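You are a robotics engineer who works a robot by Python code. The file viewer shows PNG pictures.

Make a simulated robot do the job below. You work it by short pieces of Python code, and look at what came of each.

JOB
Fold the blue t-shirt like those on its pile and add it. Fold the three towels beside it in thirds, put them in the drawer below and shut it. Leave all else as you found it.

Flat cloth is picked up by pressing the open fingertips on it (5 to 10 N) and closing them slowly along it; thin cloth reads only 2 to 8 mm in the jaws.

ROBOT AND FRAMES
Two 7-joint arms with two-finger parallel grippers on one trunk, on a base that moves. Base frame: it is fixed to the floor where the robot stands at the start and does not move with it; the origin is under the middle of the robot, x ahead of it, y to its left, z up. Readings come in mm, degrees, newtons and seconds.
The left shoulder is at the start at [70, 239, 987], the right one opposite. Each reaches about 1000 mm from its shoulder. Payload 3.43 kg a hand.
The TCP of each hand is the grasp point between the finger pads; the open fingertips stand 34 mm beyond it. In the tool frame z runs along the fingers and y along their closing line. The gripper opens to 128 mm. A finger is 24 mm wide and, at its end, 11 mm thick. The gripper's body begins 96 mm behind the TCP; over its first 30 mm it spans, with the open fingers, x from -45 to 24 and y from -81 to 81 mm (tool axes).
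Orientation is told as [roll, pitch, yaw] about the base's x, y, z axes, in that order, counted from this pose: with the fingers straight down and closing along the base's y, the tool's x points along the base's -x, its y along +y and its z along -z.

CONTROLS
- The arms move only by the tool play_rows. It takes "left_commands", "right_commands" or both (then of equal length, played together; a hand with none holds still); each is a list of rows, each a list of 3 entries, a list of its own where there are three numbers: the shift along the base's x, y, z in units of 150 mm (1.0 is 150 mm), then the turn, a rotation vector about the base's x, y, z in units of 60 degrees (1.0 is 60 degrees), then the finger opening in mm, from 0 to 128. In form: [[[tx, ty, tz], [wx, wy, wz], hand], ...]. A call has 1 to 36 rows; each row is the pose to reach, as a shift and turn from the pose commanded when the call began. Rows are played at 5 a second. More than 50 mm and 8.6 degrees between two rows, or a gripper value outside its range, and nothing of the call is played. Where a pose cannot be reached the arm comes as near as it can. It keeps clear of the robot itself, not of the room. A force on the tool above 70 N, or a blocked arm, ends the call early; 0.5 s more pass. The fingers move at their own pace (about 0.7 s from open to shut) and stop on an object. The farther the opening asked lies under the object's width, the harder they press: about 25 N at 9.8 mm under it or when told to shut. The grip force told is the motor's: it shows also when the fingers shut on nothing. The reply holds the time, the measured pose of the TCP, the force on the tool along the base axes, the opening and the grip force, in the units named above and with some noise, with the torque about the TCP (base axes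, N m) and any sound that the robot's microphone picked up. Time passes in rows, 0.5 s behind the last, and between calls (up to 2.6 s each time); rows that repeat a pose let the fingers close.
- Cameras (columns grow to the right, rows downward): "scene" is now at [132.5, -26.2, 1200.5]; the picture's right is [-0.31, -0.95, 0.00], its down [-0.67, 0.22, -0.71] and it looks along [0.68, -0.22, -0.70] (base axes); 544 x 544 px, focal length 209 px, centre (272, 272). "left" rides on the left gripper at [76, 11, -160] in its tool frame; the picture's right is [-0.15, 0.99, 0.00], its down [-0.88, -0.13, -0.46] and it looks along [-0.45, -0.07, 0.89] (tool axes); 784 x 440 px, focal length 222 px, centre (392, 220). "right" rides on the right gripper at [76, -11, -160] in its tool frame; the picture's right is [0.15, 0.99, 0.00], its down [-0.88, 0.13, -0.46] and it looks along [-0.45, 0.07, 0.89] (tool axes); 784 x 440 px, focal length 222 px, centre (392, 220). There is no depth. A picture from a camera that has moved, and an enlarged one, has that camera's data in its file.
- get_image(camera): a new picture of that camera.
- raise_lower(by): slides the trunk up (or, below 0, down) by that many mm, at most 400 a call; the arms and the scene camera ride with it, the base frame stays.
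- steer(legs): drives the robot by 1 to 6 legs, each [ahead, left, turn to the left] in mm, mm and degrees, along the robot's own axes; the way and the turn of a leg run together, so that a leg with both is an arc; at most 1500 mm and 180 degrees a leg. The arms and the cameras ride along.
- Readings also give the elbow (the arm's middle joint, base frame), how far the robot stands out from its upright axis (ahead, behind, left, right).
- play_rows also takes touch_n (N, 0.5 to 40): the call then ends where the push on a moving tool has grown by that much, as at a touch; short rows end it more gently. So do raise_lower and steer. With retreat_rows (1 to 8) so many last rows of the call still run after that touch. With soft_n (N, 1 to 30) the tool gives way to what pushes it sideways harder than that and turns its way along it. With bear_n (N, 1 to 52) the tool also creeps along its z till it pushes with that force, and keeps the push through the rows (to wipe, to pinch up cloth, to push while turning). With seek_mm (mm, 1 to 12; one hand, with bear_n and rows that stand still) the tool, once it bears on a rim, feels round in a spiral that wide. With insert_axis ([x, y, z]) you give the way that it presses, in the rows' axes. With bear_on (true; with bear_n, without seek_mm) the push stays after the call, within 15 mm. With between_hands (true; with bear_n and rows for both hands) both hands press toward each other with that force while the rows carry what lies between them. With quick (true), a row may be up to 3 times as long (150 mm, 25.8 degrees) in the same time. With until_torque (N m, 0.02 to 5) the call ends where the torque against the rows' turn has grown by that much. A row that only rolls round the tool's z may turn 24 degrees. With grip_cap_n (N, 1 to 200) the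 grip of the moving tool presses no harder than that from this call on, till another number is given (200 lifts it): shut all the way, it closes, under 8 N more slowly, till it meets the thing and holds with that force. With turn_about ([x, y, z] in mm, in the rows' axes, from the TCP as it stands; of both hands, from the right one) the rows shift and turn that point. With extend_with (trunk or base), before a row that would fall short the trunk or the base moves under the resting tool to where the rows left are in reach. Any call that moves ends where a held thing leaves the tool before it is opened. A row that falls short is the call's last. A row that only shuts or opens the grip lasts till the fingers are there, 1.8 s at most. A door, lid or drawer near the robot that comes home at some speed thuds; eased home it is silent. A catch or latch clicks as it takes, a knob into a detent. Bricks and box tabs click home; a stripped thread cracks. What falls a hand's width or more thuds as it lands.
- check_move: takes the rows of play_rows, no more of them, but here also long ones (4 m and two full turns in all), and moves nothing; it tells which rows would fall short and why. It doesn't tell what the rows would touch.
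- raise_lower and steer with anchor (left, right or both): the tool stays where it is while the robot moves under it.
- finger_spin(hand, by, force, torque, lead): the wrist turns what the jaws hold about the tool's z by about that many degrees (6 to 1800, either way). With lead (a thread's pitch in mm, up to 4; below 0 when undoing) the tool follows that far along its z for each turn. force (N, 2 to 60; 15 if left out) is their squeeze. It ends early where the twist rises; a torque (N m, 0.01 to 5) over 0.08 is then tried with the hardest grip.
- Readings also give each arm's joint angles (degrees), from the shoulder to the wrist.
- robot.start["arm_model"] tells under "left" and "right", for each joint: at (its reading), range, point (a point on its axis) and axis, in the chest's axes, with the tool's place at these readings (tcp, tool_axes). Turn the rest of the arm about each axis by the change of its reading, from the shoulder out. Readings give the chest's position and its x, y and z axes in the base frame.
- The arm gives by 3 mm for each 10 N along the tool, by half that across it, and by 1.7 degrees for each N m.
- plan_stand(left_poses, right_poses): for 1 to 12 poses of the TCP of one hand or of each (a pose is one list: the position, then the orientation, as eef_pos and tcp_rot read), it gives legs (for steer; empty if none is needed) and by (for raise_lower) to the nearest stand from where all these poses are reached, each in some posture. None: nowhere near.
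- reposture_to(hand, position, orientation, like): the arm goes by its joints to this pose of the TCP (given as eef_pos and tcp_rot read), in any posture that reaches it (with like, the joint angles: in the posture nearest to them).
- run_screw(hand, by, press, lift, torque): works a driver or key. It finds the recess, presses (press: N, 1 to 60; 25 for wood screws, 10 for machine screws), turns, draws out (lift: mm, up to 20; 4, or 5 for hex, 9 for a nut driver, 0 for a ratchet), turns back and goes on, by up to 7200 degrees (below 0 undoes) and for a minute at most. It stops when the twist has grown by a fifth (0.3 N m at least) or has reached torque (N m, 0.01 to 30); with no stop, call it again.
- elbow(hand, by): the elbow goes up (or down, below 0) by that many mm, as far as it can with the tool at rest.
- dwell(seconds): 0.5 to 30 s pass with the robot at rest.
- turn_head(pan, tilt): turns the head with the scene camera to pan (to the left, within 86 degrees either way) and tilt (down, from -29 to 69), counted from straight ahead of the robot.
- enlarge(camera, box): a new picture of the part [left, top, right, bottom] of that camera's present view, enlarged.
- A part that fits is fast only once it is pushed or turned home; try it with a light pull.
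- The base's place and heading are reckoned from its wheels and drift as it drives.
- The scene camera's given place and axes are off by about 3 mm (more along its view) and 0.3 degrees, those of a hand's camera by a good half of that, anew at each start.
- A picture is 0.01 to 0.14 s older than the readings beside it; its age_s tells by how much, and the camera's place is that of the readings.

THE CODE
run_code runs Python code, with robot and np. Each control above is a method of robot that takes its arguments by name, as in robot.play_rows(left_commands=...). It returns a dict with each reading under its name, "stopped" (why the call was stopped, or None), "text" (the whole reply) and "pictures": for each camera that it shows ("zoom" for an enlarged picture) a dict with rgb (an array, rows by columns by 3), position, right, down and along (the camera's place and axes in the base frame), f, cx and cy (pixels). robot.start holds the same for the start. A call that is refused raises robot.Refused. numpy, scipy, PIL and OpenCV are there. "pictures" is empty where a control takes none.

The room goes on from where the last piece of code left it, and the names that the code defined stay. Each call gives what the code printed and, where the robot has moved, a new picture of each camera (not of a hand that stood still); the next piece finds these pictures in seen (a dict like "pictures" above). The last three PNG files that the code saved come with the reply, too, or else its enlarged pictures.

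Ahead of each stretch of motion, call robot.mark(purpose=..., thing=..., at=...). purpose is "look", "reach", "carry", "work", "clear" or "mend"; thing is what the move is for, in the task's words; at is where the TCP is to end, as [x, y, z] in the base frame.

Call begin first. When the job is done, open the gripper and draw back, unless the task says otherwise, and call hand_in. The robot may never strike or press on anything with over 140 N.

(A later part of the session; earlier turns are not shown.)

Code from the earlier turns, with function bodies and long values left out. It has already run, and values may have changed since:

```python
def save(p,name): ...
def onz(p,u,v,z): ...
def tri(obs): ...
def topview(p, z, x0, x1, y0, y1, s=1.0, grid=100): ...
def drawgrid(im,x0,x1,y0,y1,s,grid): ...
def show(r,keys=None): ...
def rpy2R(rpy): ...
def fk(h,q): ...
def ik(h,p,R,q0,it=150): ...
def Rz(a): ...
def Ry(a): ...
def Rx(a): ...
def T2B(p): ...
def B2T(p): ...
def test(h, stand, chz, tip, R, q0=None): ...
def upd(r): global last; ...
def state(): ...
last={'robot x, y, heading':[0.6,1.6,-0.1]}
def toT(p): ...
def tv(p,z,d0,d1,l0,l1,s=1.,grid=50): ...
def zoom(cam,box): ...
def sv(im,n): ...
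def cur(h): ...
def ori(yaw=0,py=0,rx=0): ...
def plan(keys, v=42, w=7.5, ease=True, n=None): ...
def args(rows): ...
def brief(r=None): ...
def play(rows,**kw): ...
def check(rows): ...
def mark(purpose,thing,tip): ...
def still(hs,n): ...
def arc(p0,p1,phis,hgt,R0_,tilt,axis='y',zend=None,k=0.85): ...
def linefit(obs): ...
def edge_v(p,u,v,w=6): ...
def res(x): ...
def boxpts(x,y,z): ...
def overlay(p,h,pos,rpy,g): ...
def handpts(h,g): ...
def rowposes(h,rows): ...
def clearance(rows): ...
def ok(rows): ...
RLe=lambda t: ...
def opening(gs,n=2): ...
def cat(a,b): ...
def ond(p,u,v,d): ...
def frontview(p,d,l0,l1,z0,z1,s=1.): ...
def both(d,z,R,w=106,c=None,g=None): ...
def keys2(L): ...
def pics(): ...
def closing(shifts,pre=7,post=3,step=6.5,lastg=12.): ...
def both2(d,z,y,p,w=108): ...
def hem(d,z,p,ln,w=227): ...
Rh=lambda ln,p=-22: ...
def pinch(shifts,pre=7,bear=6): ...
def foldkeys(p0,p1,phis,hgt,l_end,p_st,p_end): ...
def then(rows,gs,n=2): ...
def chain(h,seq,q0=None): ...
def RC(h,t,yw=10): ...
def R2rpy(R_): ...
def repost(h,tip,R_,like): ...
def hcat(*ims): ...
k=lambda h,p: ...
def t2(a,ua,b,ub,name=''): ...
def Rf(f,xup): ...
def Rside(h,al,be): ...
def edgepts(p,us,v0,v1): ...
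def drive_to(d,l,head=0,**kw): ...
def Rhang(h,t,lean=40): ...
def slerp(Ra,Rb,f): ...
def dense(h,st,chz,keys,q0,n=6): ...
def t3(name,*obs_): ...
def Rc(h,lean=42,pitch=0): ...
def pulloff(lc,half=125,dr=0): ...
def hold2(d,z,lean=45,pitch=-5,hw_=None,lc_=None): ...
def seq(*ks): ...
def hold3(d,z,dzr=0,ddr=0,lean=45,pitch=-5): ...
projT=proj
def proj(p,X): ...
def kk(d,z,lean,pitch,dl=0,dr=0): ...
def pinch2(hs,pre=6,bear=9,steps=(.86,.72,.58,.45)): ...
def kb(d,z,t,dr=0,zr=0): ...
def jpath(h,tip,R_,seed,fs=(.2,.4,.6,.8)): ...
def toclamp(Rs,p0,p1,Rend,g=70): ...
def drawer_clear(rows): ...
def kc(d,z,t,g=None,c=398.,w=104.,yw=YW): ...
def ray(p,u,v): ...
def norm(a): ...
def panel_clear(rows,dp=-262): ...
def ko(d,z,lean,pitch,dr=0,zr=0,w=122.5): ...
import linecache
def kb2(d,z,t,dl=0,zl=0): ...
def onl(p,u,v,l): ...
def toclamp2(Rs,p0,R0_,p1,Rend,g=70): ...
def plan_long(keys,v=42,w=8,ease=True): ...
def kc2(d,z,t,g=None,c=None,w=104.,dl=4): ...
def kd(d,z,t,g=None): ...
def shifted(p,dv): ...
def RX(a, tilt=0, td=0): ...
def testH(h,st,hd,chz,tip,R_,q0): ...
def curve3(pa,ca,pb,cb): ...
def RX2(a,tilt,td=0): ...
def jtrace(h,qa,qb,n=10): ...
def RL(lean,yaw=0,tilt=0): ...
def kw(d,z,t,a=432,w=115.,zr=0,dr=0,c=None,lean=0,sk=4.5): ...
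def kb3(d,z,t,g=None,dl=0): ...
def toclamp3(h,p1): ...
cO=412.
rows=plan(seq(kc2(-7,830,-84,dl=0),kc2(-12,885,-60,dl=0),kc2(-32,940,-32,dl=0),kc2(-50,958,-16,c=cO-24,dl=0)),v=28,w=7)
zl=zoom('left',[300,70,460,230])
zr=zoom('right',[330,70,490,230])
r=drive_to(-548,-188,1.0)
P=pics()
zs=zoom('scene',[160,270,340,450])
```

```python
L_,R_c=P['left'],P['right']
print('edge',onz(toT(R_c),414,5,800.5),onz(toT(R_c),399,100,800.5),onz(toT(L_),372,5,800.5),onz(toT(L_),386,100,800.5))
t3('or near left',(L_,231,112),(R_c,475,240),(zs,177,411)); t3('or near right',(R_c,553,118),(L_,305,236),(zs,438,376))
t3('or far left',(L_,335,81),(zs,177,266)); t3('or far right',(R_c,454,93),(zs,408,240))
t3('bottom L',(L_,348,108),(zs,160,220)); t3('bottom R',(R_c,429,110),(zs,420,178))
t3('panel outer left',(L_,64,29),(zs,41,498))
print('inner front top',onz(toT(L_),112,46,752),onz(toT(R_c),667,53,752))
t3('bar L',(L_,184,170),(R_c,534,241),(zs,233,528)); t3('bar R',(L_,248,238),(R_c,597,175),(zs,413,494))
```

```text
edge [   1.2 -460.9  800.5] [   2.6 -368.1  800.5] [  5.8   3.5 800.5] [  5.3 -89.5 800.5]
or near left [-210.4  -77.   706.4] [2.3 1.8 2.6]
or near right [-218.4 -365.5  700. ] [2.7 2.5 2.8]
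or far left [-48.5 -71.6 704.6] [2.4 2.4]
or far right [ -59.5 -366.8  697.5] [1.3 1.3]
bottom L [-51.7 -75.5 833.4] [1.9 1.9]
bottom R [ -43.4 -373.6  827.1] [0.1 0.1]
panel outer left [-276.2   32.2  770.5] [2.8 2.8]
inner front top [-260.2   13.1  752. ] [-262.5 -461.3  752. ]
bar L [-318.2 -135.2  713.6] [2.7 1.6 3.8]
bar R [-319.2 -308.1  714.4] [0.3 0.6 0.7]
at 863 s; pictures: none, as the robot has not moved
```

```python
cD=-221.
def kd(d,z,t,g=None):
    k=kc(d,z,t,g,c=cD); k['left'][0][0]+=2; k['right'][0][0]-=2; return k
rows=plan(seq(kd(-54,903,-15),kd(-59,849,-12),kd(-72,822,-12),kd(-116,778,-13),kd(-153,745,-15),kd(-172,735,-18)),v=20)
panel_clear(rows,-256)
if ok(rows): r=play(rows)
zl=zoom('left',[290,60,560,290]); zr=zoom('right',[240,60,500,290]); save(zl,'zl.png'); save(zr,'zr.png')
zs=zoom('scene',[160,290,330,460]); save(zs,'zs.png')
```

```text
left lowest near panel 820.0 lowest over table 966.0 lowest over side walls 866.0
  right lowest near panel 820.0 lowest over table 966.0 lowest over side walls 866.0
16 rows: every row is in reach
  left max d 1.0 min z 728.0 body min z 811.0 post [np.float64(631.0)]
  right max d -3.0 min z 728.0 body min z 811.0 post [np.float64(757.0)]
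t 867.6 stopped None chest z 1286.1 base [-543.6 -207.5] 1.2
  left tip [-169.9 -118.4  735.1] rpy [ 18.8 -17.3 -95.7] F [ 0.2 -1.2  0.5] open 7.4 gf 25.7 q [56, 39, -115, 131, 15, -64, 18]
  right tip [-174.2 -326.8  735.2] rpy [-18.6 -17.1  95.7] F [ 0.1  0.5 -0.4] open 8.2 gf 21.2 q [42, 48, -100, 133, 16, -65, 6]
   left joints allow a turn about the tool's z of : [220.0, -260.0]
   right joints allow a turn about the tool's z of : [260.0, -220.0]
   stops so far : 1
at 868 s; pictures: scene, right, left, zl.png, zr.png, zs.png
```

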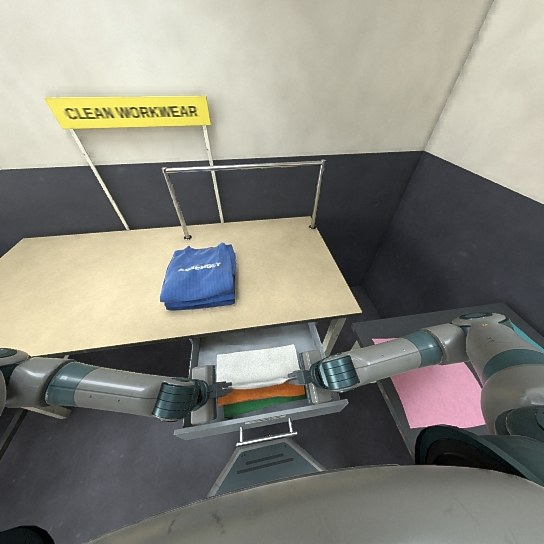

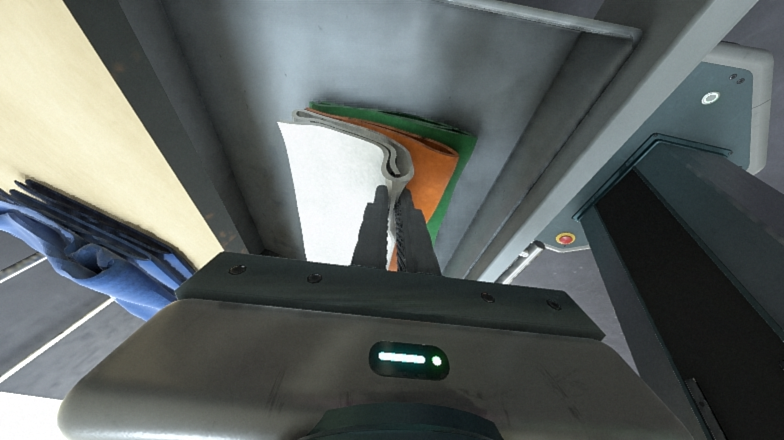

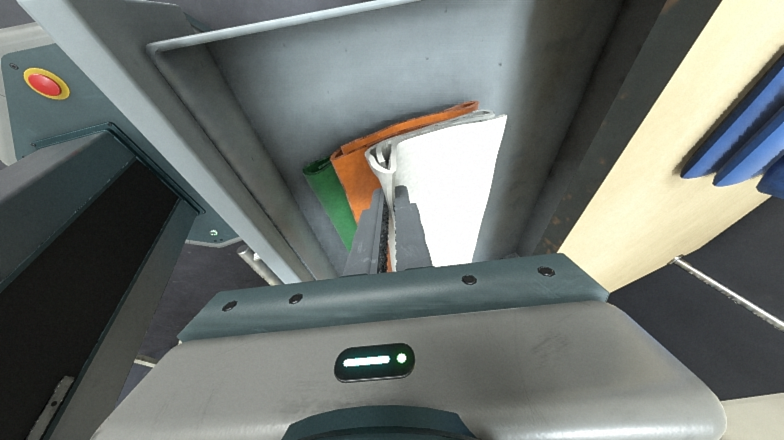

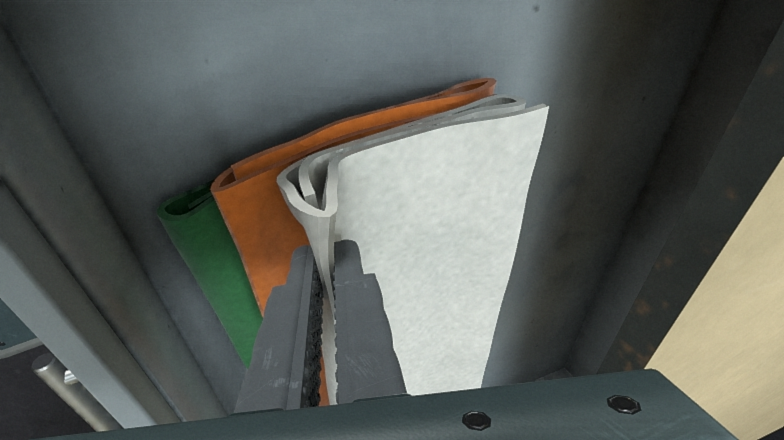

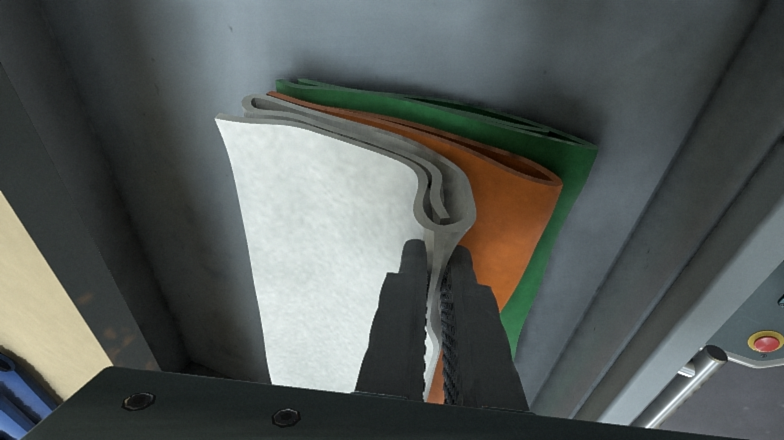

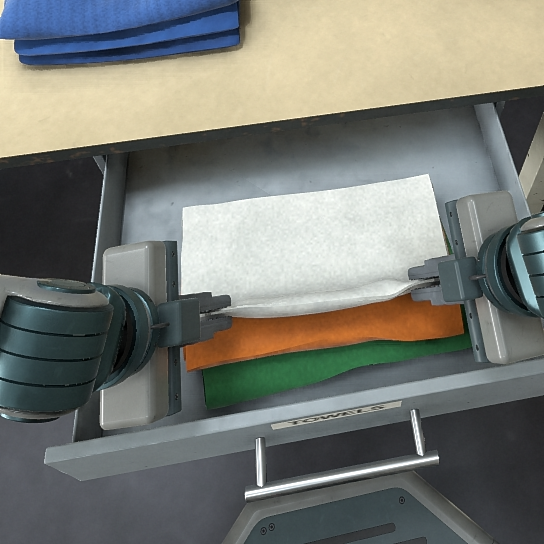

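```python
rows=plan(seq(kd(-187,734,-22)),v=7,w=2)
rows=then(rows,28,2)
panel_clear(rows,-256)
if ok(rows):
    r=play(rows)
    mark('clear','white towel',[-195,cD,805])
    rows=plan(seq(kd(-197,750,-22,28),kd(-214,769,-17,28),kd(-196,802,-9,28)),v=14,w=4)
    panel_clear(rows,-256)
    if ok(rows): r=play(rows)
zl=zoom('left',[290,40,560,290]); zr=zoom('right',[240,40,500,290]); save(zl,'zl.png'); save(zr,'zr.png')
zs=zoom('scene',[160,290,330,460]); sv(tv(zs,712,-290,60,-470,50,1.8),'top.png')
```

```text
left lowest near panel 811.0 lowest over table None lowest over side walls 861.0
  right lowest near panel 811.0 lowest over table None lowest over side walls 861.0
6 rows: every row is in reach
  left max d -134.0 min z 721.0 body min z 801.0 post [np.float64(761.0)]
  right max d -138.0 min z 721.0 body min z 801.0 post [np.float64(871.0)]
t 869.1 stopped None chest z 1286.1 base [-543.6 -207.5] 1.2
  left tip [-184.7 -117.   733.7] rpy [ 23.1 -16.5 -97. ] F [-0.4 -0.6  0. ] open 28.5 gf 0.1 q [52, 39, -116, 133, 6, -69, 20]
  right tip [-188.8 -324.8  733.6] rpy [-23.3 -16.7  97.1] F [0.1 0.5 0. ] open 28.1 gf 0.1 q [38, 48, -100, 135, 6, -68, 8]
   left_mean force : [-0.3, -0.77, 0.14]
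   right_mean force : [-0.1, 0.41, 0.11]
   left joints allow a turn about the tool's z of : [220.0, -260.0]
   right joints allow a turn about the tool's z of : [260.0, -220.0]
   stops so far : 1
  left lowest near panel 817.0 lowest over table None lowest over side walls 867.0
  right lowest near panel 815.0 lowest over table None lowest over side walls 867.0
8 rows: every row is in reach
  left max d -132.0 min z 727.0 body min z 807.0 post [np.float64(759.0)]
  right max d -136.0 min z 727.0 body min z 807.0 post [np.float64(866.0)]
t 871.8 stopped None chest z 1285.6 base [-543.6 -207.5] 1.2
  left tip [-194.4 -116.3  802.3] rpy [  9.4 -17.7 -92.9] F [-0.2 -0.8  0.1] open 28.5 gf 0.1 q [65, 40, -112, 139, 34, -67, 18]
  right tip [-198.6 -325.   802.2] rpy [ -9.5 -17.9  92.9] F [ 0.1 -0.3 -0.3] open 28.1 gf 0.1 q [50, 49, -97, 142, 34, -72, 7]
   left joints allow a turn about the tool's z of : [220.0, -230.0]
   right joints allow a turn about the tool's z of : [230.0, -220.0]
   stops so far : 1
at 872 s; pictures: scene, right, left, zl.png, zr.png, top.png
```

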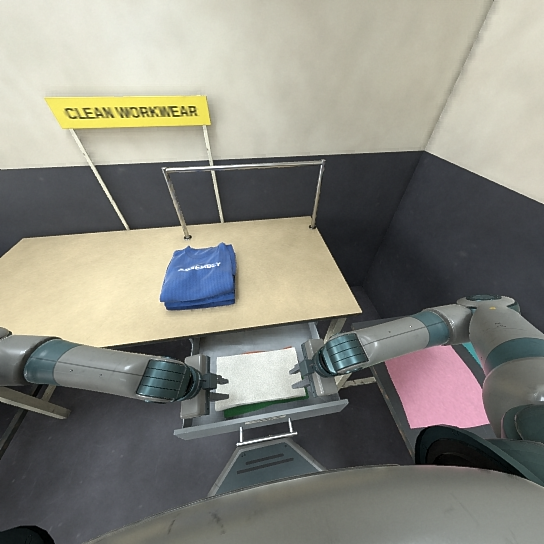

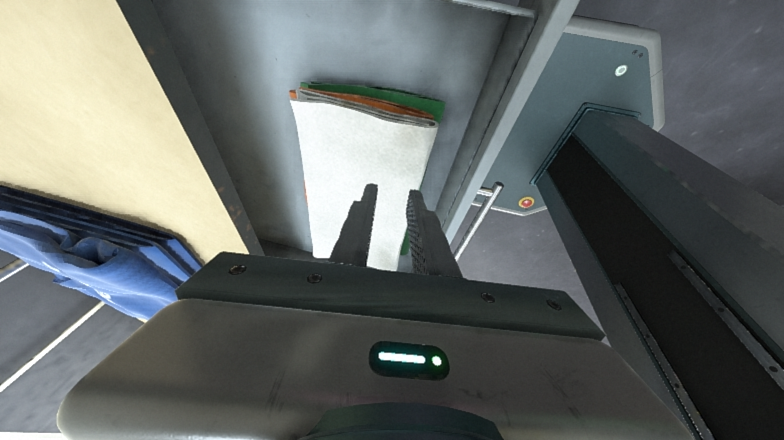

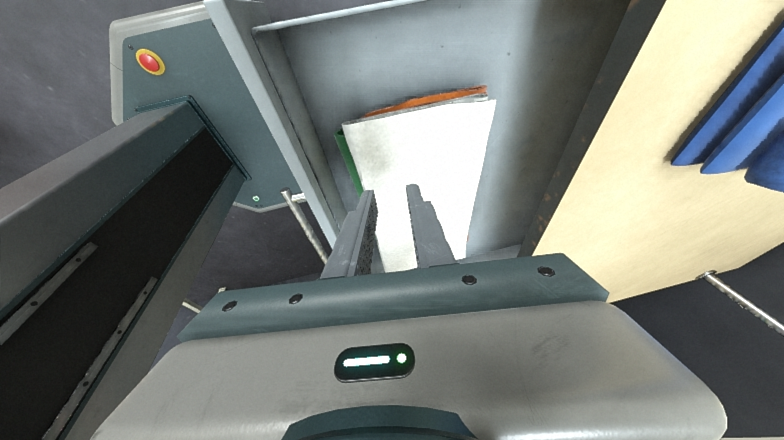

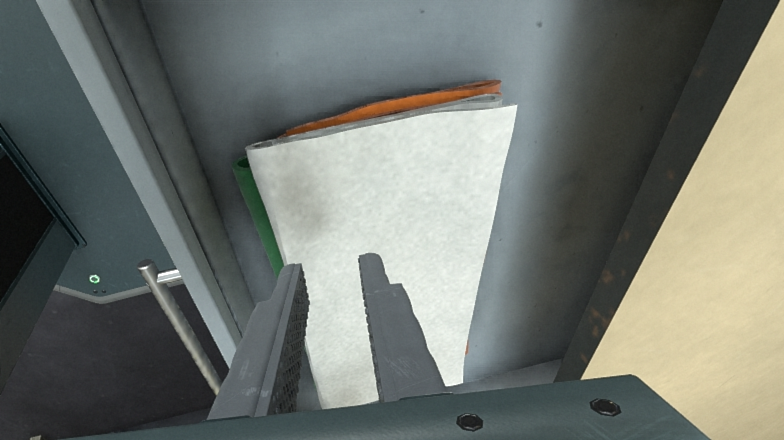

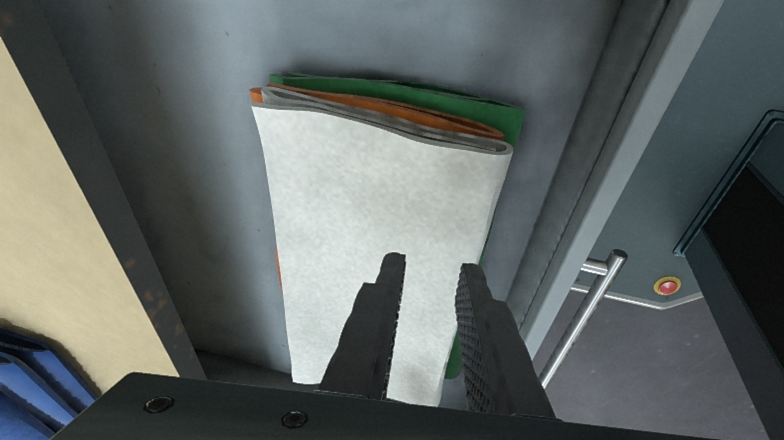

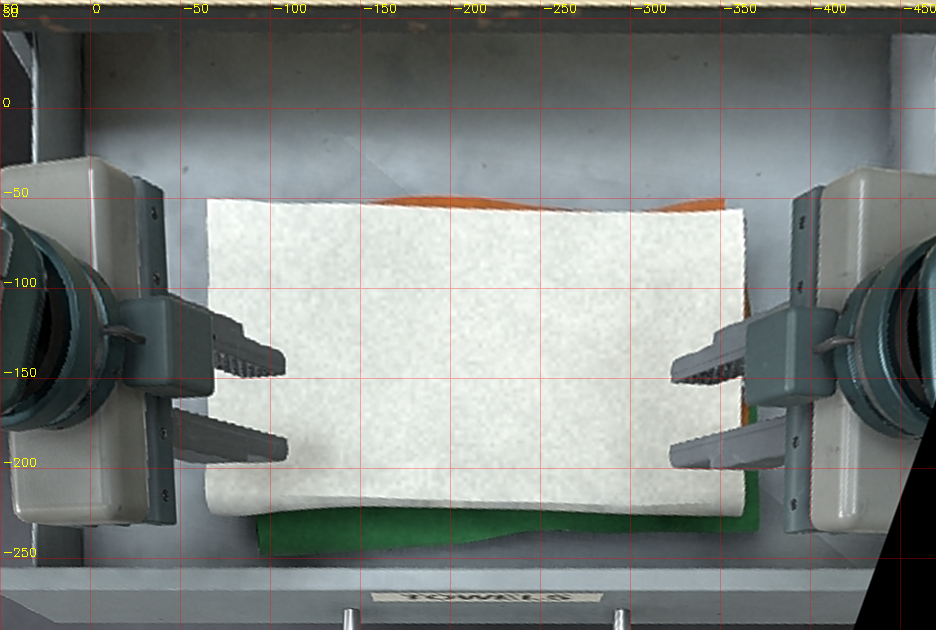

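```python
t3('white near left',(zl,247,148),(zr,388,400)) if False else None
zs=zoom('scene',[160,290,330,460])
def pj(p,X): return np.round(projT(p,X))
t3('white far left',(zl,516,105),(zr,293,382)); t3('white far right',(zr,252,107),(zl,463,383))
idx=[i for i in range(1,200) if "'drawer'" in ''.join(linecache.getlines('code%d'%i))]
print(idx)
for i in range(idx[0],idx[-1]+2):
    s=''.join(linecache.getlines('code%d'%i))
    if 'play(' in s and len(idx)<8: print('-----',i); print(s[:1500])
```

```text
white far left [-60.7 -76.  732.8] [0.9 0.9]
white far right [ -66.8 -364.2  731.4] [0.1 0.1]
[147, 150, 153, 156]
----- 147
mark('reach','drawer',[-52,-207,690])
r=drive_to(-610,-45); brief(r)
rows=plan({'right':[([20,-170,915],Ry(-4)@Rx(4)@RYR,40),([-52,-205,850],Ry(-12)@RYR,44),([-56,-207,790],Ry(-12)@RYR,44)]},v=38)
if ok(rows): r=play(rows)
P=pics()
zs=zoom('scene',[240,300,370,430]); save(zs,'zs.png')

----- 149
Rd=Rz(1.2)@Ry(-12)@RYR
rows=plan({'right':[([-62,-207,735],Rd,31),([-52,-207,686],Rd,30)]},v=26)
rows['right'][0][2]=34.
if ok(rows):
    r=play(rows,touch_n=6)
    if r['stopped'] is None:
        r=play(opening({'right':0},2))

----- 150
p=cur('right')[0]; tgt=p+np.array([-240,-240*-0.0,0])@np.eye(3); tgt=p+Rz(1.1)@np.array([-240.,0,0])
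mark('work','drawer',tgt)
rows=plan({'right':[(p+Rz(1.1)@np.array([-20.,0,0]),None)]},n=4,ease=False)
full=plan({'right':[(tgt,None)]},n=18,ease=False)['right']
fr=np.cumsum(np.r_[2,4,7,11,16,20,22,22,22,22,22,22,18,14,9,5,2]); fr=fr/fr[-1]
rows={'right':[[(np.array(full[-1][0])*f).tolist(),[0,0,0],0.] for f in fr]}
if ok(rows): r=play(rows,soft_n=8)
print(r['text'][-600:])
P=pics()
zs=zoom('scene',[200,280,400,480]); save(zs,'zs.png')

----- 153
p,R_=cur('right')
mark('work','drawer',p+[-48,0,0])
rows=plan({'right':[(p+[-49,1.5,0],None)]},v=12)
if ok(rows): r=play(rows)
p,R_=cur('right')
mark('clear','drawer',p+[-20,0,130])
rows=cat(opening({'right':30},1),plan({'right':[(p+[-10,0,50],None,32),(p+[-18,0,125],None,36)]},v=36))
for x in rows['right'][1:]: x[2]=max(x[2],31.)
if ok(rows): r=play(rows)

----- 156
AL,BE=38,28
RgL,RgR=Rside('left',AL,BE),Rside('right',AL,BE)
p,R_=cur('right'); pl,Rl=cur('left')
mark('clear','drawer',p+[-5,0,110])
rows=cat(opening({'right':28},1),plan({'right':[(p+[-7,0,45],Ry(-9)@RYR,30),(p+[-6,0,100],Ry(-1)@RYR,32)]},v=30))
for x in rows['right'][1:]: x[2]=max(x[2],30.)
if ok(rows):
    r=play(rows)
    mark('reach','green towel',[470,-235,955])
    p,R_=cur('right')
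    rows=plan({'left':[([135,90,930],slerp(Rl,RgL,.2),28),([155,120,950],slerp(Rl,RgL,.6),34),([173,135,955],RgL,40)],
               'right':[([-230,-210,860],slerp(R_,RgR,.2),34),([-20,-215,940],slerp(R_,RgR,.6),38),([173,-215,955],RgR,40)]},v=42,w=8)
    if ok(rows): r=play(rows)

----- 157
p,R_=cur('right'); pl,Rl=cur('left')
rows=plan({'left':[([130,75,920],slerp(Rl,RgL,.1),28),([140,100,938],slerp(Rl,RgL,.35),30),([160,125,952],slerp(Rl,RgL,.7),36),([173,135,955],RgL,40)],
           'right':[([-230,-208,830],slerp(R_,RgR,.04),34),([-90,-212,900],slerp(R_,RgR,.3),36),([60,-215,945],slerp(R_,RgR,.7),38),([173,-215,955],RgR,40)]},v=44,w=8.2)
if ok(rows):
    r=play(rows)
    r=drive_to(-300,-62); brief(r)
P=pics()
at 872 s; pictures: 1126_zoom.png
```

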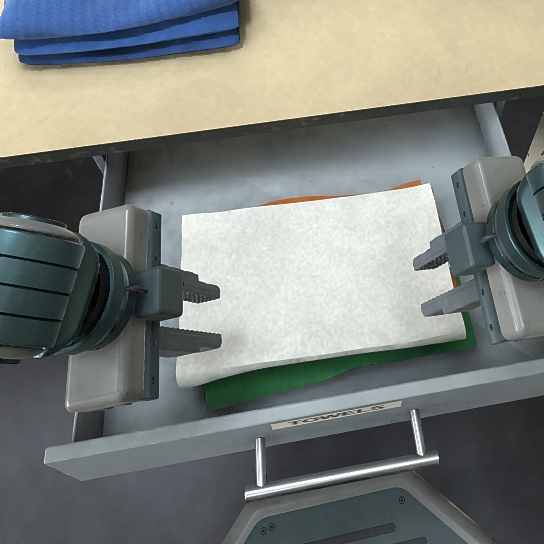

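```python
st=(-543.6,-207.5)
for up in (60,110,160):
    print('up',up)
    p,R_=cur('right'); p=p+[0,0,up]
    dense('right',st,1286+up,[(p,R_),((-285,-275,840),RX(-90,2)),((-321,-245,780),RX(-90,3)),((-316,-240,690),RX(-90,5)),((-37,-240,690),RX(-90,12)),((-70,-245,850),RX(-90,12))],last['right_joint angles'])
print(last['chest position'], [k for k in last if 'trunk' in k or 'lift' in k])
```

```text
up 60
    (-285, -275, 840) [  48.   24. -102.  139.   41. -101.   24.] 0 [-175. -589. 1072.]
    (-321, -245, 780) [  41.   19. -107.  131.   31. -100.   25.] 0.2 [-208. -557. 1027.]
    (-316, -240, 690) [  36.   19. -110.  118.   22.  -89.   20.] 0 [-239. -560. 1004.]
    (-37, -240, 690) [  51.   18. -101.   92.   38.  -70.   -1.] 0 [-149. -548. 1083.]
    (-70, -245, 850) [ 62.  23. -97. 117.  47. -88.   7.] 0 [-115. -581. 1151.]
up 110
    (-285, -275, 840) [  44.   25. -103.  132.   35.  -96.   19.] 0 [-200. -600. 1102.]
    (-321, -245, 780) [  37.   20. -108.  124.   27.  -94.   20.] 0.2 [-232. -567. 1062.]
    (-316, -240, 690) [  32.   19. -110.  109.   20.  -82.   17.] 0 [-259. -558. 1041.]
    (-37, -240, 690) [  48.   16. -102.   83.   36.  -65.   -3.] 0 [-163. -531. 1111.]
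    (-70, -245, 850) [ 58.  22. -99. 112.  42. -84.   5.] 0 [-129. -578. 1175.]
up 160
    (-285, -275, 840) [  40.   26. -104.  125.   31.  -91.   16.] 0 [-221. -604. 1136.]
    (-321, -245, 780) [  33.   21. -108.  116.   23.  -87.   17.] 0.2 [-253. -569. 1099.]
    (-316, -240, 690) [  29.   18. -109.  100.   18.  -76.   15.] 0 [-278. -550. 1078.]
    (-37, -240, 690) [  45.   13. -103.   73.   35.  -58.   -6.] 0 [-179. -509. 1140.]
    (-70, -245, 850) [  54.   21. -100.  105.   38.  -79.    4.] 0 [-143. -571. 1201.]
[81.9, -217.7, 1285.6] ['trunk travel left (down, up)']
at 872 s; pictures: none, as the robot has not moved
```

```python
rows=plan({'right':[((-262,-285,802),RX(-90,2),30),((-314,-245,792),RX(-90,2),30),((-321,-234,755),RX(-90,4),31),((-317,-232,692),RX(-90,6),31)],
           'left':[((-180,-70,828),RX(90,9,-40),28),((-165,-15,850),RX(90,9,-20),28),((-155,20,864),RX(90,9,-5),28),((-150,45,872),RX(90,9,0),28)]},v=26)
print(ok(rows))
X=np.vstack([p+handpts('right',g)@R.T for p,R,g in rowposes('right',rows['right'])]); m=(X[:,0]>-281)&(X[:,0]<-256); print('lowest over panel',X[m,2].min())
chk=plan({'right':[((-262,-285,802),RX(-90,2)),((-314,-245,792),RX(-90,2)),((-317,-232,692),RX(-90,6)),((-33,-232,692),RX(-90,12)),((-60,-240,850),RX(-90,12))]},v=45)
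print(ok(chk))
```

```text
12 rows: every row is in reach
  right max d -143.0 min z 689.0 body min z 782.0 post [np.float64(861.0)]
  left max d -90.0 min z 799.0 body min z 887.0 post [np.float64(701.0)]
True
lowest over panel 797.6193112548297
18 rows: every row is in reach
  right max d 18.0 min z 687.0 body min z 778.0 post [np.float64(663.0)]
True
at 872 s; pictures: scene
```

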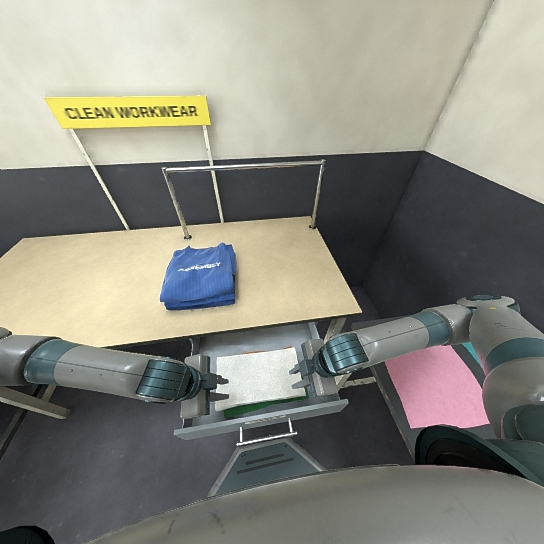

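```python
rows=plan({'right':[((-262,-285,802),RX(-90,2),30),((-314,-245,792),RX(-90,2),30),((-322,-232,745),RX(-90,5),31)],
           'left':[((-178,-60,832),RX(90,9,-35),28),((-160,10,860),RX(90,9,-10),28),((-150,45,872),RX(90,9,0),28)]},v=26)
if ok(rows):
    mark('reach','drawer',[-317,-232,692])
    r=play(rows)
    P=pics(); zr=zoom('right',[300,60,500,260]); save(zr,'zr.png')
    sv(tv(P['right'],714,-380,-240,-330,-150,4,25),'top.png')
```

```text
10 rows: every row is in reach
  right max d -143.0 min z 743.0 body min z 836.0 post [np.float64(862.0)]
  left max d -90.0 min z 800.0 body min z 888.0 post [np.float64(701.0)]
t 875.1 stopped None chest z 1286.3 base [-543.6 -207.5] 1.2
  left tip [-149.8   44.5  871.6] rpy [  9.   -0.1 -90.2] F [-0.9 -0.2 -0.2] open 28.5 gf 0.1 q [82, 54, -114, 143, 53, -77, 4]
  right tip [-322.  -231.1  744.3] rpy [-4.6  0.1 89.9] F [ 0.5 -0.2  0.6] open 31.2 gf 0.1 q [49, 13, -114, 134, 35, -100, 37]
   left joints allow a turn about the tool's z of : [190.0, -180.0]
   right joints allow a turn about the tool's z of : [160.0, -250.0]
   stops so far : 1
at 875 s; pictures: scene, right, left, zr.png, top.png
```

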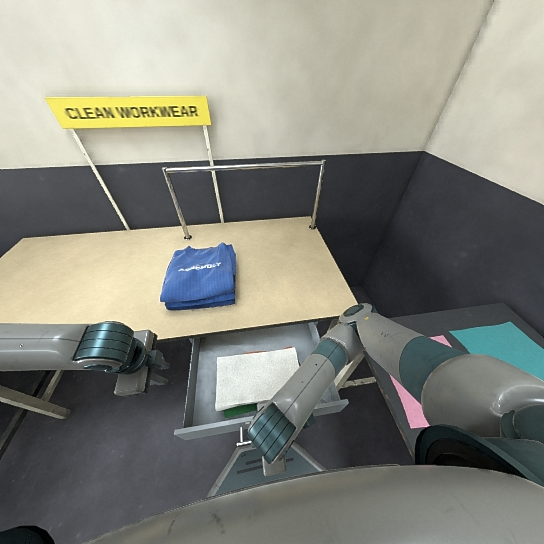

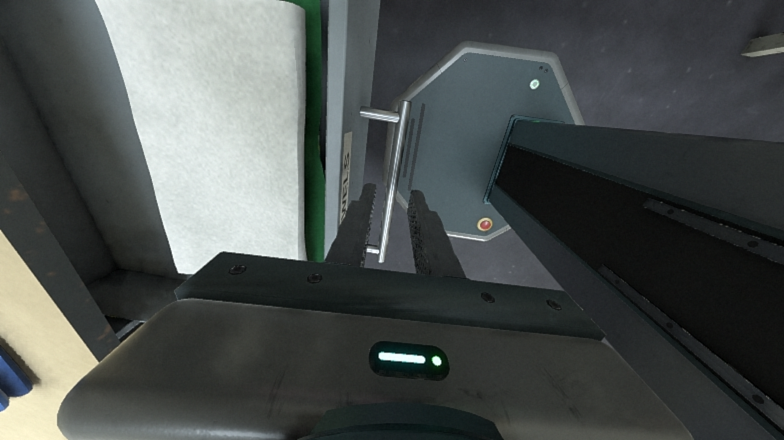

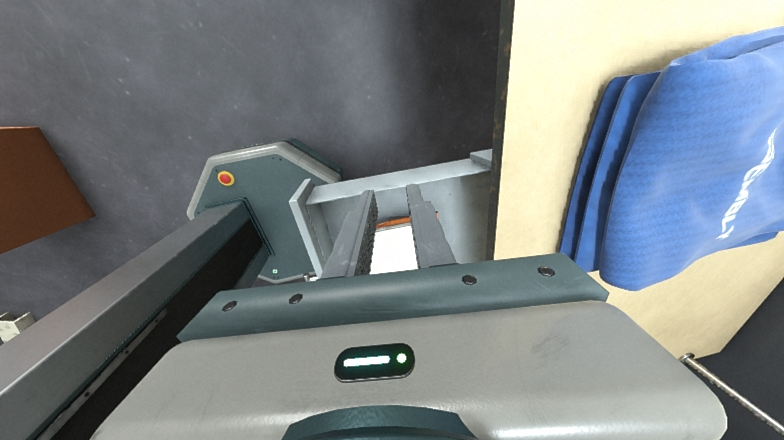

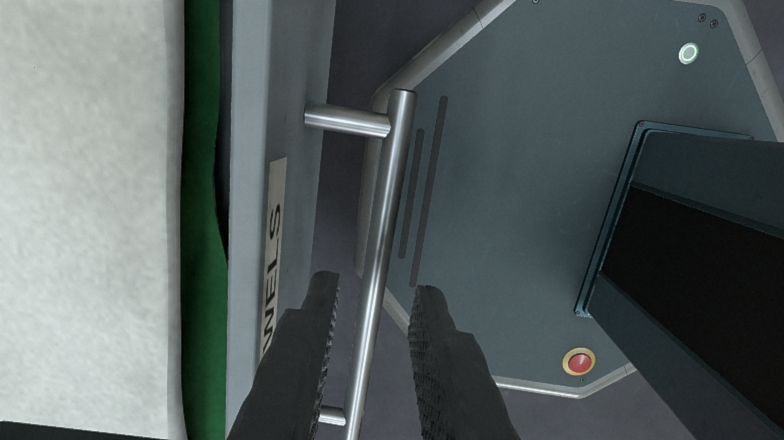

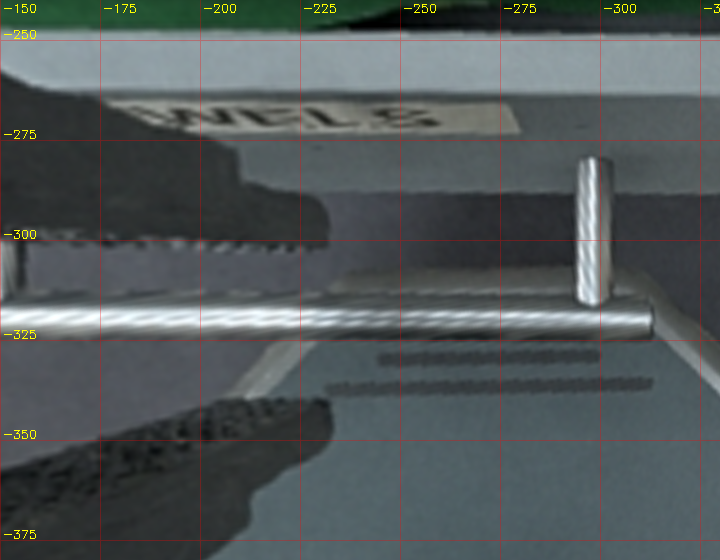

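```python
rows=plan({'right':[((-317.5,-231,690),RX(-90.5,6),31)]},v=20)
rows=then(rows,0,2)
if ok(rows):
    r=play(rows)
    if 6<r['right_gripper_width']<14 and r['stopped'] is None:
        p,R_=cur('right'); tgt=p+[268+2.4,-2.6,0.4]
        full=plan({'right':[(tgt,RX(-90.5,12),0)]},n=18,ease=False)['right']
        fr=np.cumsum(np.r_[2,4,7,11,15,19,21,21,21,21,21,21,21,18,15,12,8,5,3,2]); fr=fr/fr[-1]
        rows={'right':[[(np.array(full[-1][0])*f).tolist(),(np.array(full[-1][1])*f).tolist(),0.] for f in fr]}
        X=np.vstack([p+handpts('right',10)@R.T for p,R,g in rowposes('right',rows['right'])[-1:]])+[14,0,0]; m=X[:,0]>-2; print('lowest over table',X[m,2].min())
        if ok(rows):
            mark('work','drawer',tgt+[12,0,0])
            r=play(rows,soft_n=8); print(r['text'][-500:])
    P=pics(); zr=zoom('right',[240,0,500,260]); save(zr,'zr.png')
    zl=zoom('left',[330,150,560,300]); save(zl,'zl.png')
```

```text
7 rows: every row is in reach
  right max d -250.0 min z 687.0 body min z 780.0 post [np.float64(910.0)]
t 877.1 stopped None chest z 1285.6 base [-543.6 -207.5] 1.2
  left tip [-149.8   44.2  871.6] rpy [  9.   -0.1 -90.2] F [-0.5  0.  -0.1] open 28.5 gf 0.1 q [83, 54, -115, 143, 53, -76, 4]
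  right tip [-316.7 -231.5  690.3] rpy [-6.4  0.1 89.7] F [ 1.3 -1.4  1.9] open 11.7 gf 24.6 q [46, 14, -118, 127, 29, -94, 35]
   left_mean force : [-0.52, -0.01, -0.14]
   right_mean force : [1.79, -2.23, 1.6]
   right joints allow a turn about the tool's z of : [230.0, -240.0]
   stops so far : 1
lowest over table 834.6641629470328
20 rows: every row is in reach
  right max d 6.0 min z 688.0 body min z 779.0 post [np.float64(674.0)]
t 881.6 stopped None chest z 1285.6 base [-543.6 -207.5] 1.2
  left tip [-150.3   44.2  872.1] rpy [  9.1  -0.1 -90.2] F [-0.6  0.2 -0.2] open 28.5 gf 0.1 q [83, 54, -115, 143, 53, -76, 4]
  right tip [ -56.6 -232.8  690.7] rpy [-10.7  -0.3  89.7] F [-18.2   0.2   5.4] open 11.7 gf 24.8 q [61, 19, -107, 103, 44, -74, 8]
   right joints allow a turn about the tool's z of : [230.0, -210.0]
   stops so far : 1
 11.7
right_grip_force: 24.8
right_joint angles: [60.6, 19.4, -107.1, 103.2, 44.0, -73.7, 8.3]
right_elbow: [516.9, -555.0, 1074.0]
right joints allow a turn about the tool's z of: [230.0, -210.0]
trunk travel left (down, up): [-766.0, 174.0]
robot x, y, heading: [77.0, -216.3, 2.0]
stands out: [530.0, 300.0, 650.0, 420.0]
chest position: [80.0, -216.1, 1285.6]
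chest axes: [[0.9994, 0.0356, -0.0015], [-0.0356, 0.9994, -0.0011], [0.0015, 0.0011, 1.0]]
head pan, tilt: [-10.0, 44.9]
stops so far: 1
at 882 s; pictures: scene, right, zr.png, zl.png
```

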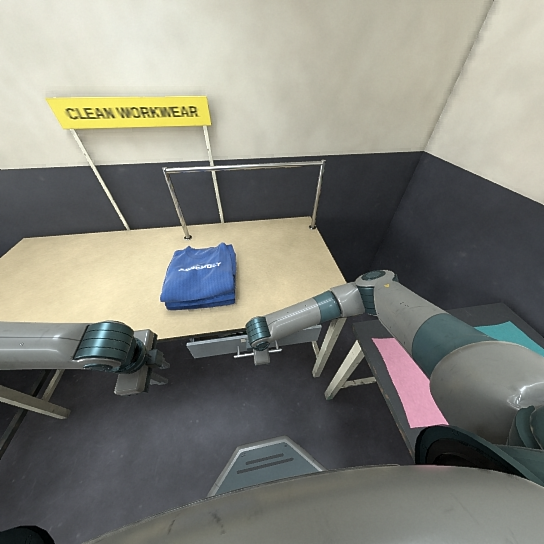

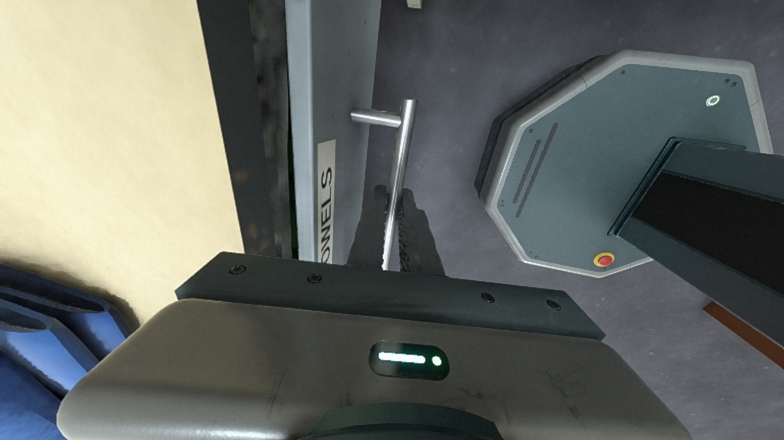

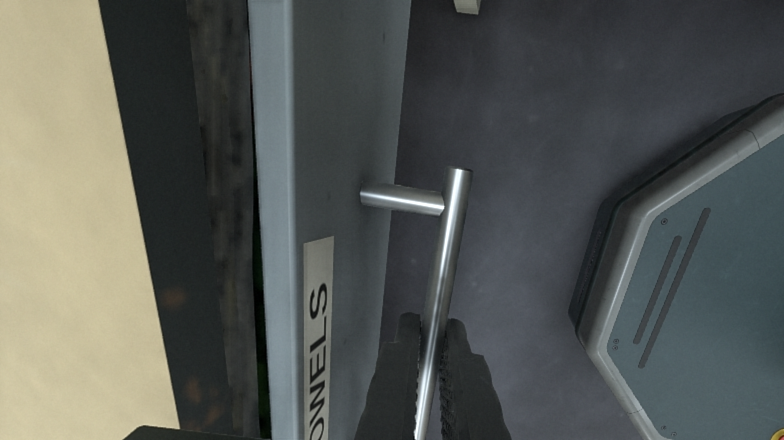

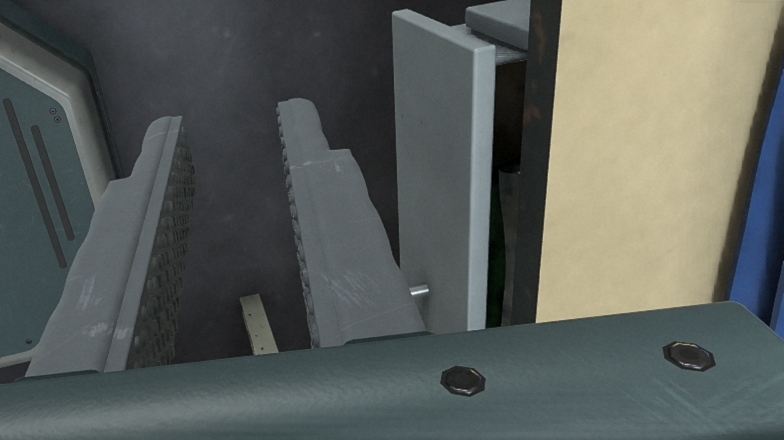

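```python
p,R_=cur('right')
rows=plan({'right':[(p+[32,-0.3,0],None)]},n=13,ease=False)
r=play(rows,touch_n=10); print(r['text'][:700])
zl=zoom('left',[420,135,540,225]); save(zl,'zl.png')
zr=zoom('right',[180,0,440,260]); save(zr,'zr.png')
```

```text
t 884.8 stopped stopped in row 13 (right hand): the force on the tool changed by as much as was asked; the commanded pose now lies on the row's line, as far along as the tool got chest z 1285.6 base [-543.1 -207.4] 1.2
  left tip [-148.2   44.   871.7] rpy [  9.   -0.1 -90.2] F [-0.4 -0.2  0.1] open 28.5 gf 0.0 q [83, 54, -115, 143, 53, -76, 4]
  right tip [ -33.2 -233.   690.7] rpy [-10.6  -0.2  89.8] F [-6.  -1.   3.1] open 11.7 gf 25.4 q [61, 19, -106, 100, 46, -72, 5]
   right joints allow a turn about the tool's z of : [230.0, -210.0]
   heard : thud
   stops so far : 1
   stopped in row 13 (right hand) : the force on the tool changed by as much as was asked; the commanded pose now lies on the row's line, as far along as the tool got
time: 884.8
left_eef_pos: [463.5, 40.8, 905.3]
left_tcp_rot: [9.0, -0.1, -89.4]
left_ft_force: [-0.4, -0.2, 0.1]
left_wrist_torque: [0.04, -0.08, 0.01]
left_gripper_width: 28.5
left_grip_force: 0.0
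left_joint angles: [82.9, 54.0, -114.6, 142.7, 53.1, -76.1, 4.1]
left_elbow: [400.0, 363.0, 1238.0]
right_eef_pos: [581.5, -234.7, 724.1]
right_tcp_rot: [-10.6, -0.2, 90.6]
right_ft_force: [-6.0, -1.1, 3.1]
right_wrist_torque: [0.05, 0.2, 0.05]
right_gripper_width: 11.7
right_grip_force: 25.4
right_joint angles: [61.3, 19.2, -106.1, 100.2, 45.7, -72.4, 5.3]
right_elbow: [520.0, -553.0, 1079.0]
right joints allow a turn about the tool's z of: [230.0, -210.0]
trunk travel left (down, up): [-766.0, 1
at 885 s; pictures: scene, right, zl.png, zr.png
```

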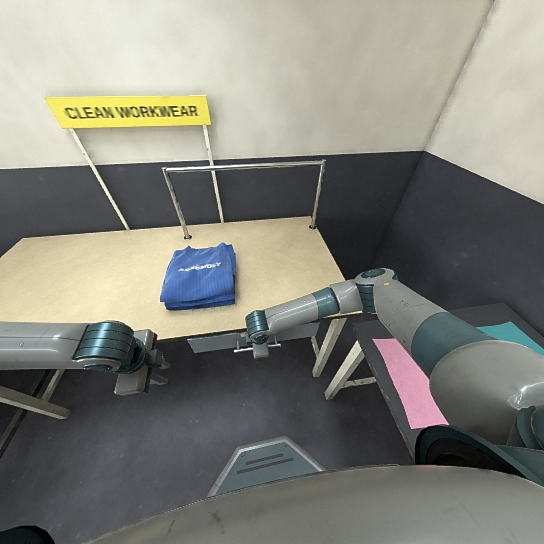

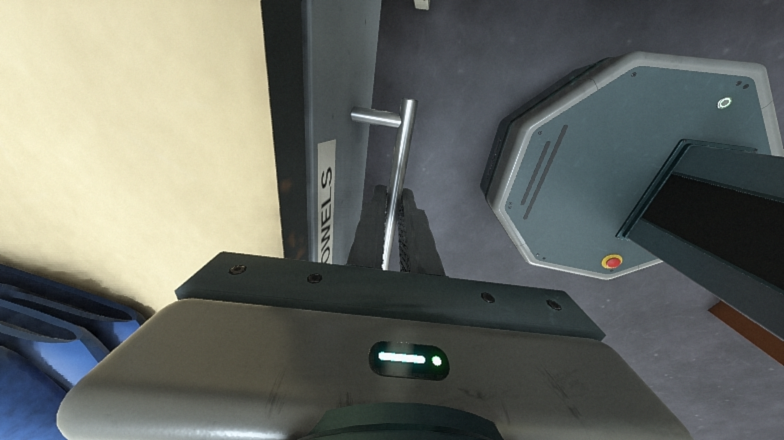

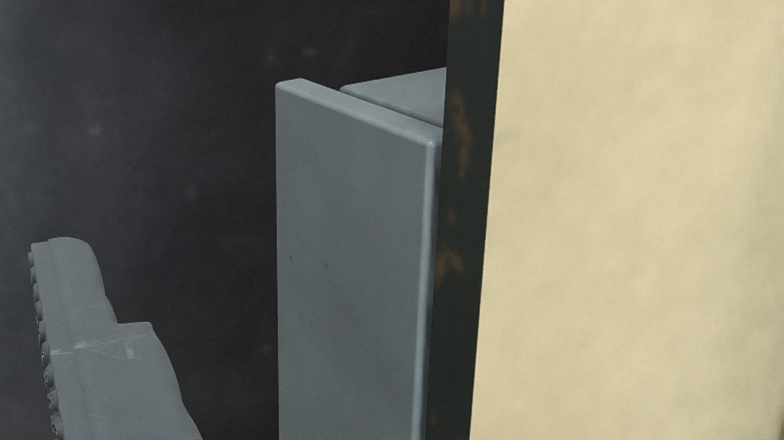

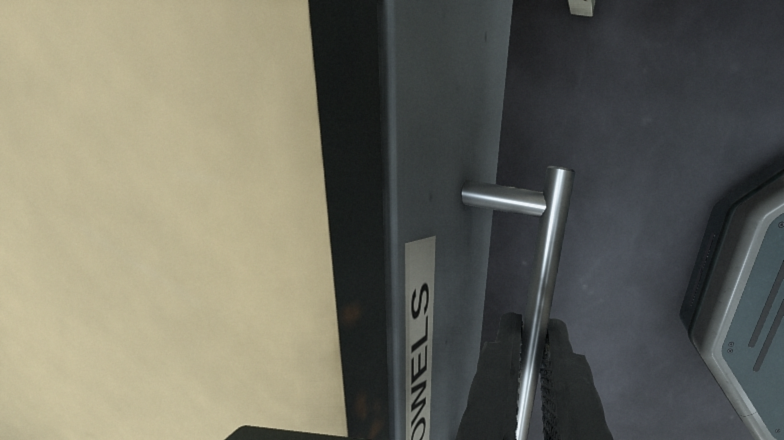

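```python
p,R_=cur('right')
mark('clear','drawer',[-150,-400,872])
rows=cat(opening({'right':30},1),plan({'right':[(p+[-9,0,45],None,31),(p+[-50,-30,110],RX(-90,11),31),((-140,-380,865),RX(-90,9),31)]},v=32))
for x in rows['right'][1:]: x[2]=31.
if ok(rows): r=play(rows)
P=pics()
z1=zoom('scene',[150,215,370,435]); save(z1,'z1.png')
z2=zoom('scene',[150,230,250,330]); save(z2,'z2.png')
```

```text
12 rows: every row is in reach
  right max d 23.0 min z 686.0 body min z 777.0 post [np.float64(659.0)]
t 889.0 stopped None chest z 1286.1 base [-543.6 -207.5] 1.2
  left tip [-149.5   43.5  872. ] rpy [  9.   -0.1 -90.2] F [-0.5  0.  -0.1] open 28.5 gf 0.2 q [83, 54, -115, 143, 53, -76, 4]
  right tip [-138.2 -382.2  864.9] rpy [-10.3   0.   89.6] F [-0.4  0.7  0. ] open 29.6 gf 0.0 q [72, 44, -104, 142, 51, -87, 13]
   right joints allow a turn about the tool's z of : [180.0, -210.0]
   stops so far : 1
at 889 s; pictures: scene, right, z1.png, z2.png
```

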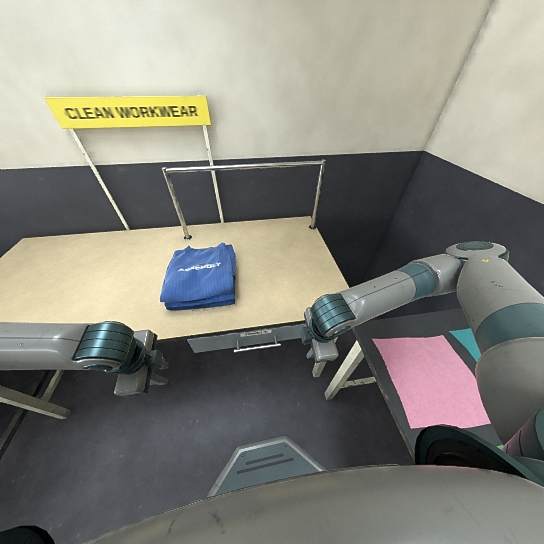

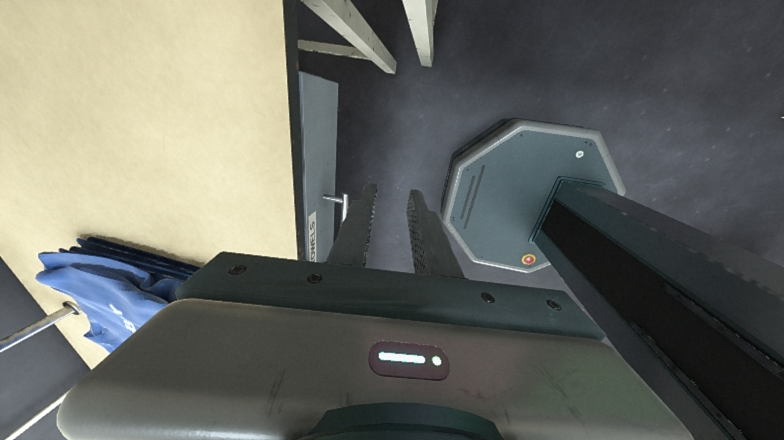

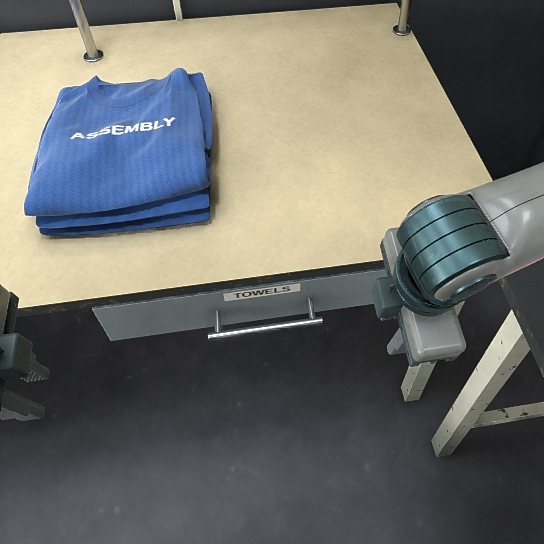

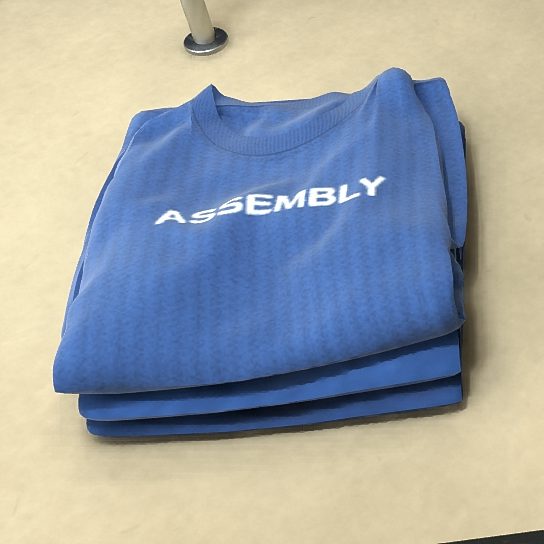

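```python
print('bar',onz(toT(z1),209,337,714),onz(toT(z1),322,320,714),'right cam',onz(toT(P['right']),346,196,714))
print('table edge',onz(toT(z1),100,296,800.5),onz(toT(z1),380,260,800.5),onz(toT(P['right']),291,150,800.5))
```

```text
bar [ -37.8 -131.2  714. ] [ -37.1 -309.8  714. ] right cam [ -39.1 -311.   714. ]
table edge [  7.9  15.5 800.5] [   4.6 -406.2  800.5] [   3.  -393.8  800.5]
at 889 s; pictures: none, as the robot has not moved
```

Request:
hand_in()

```text
Handed in.
```

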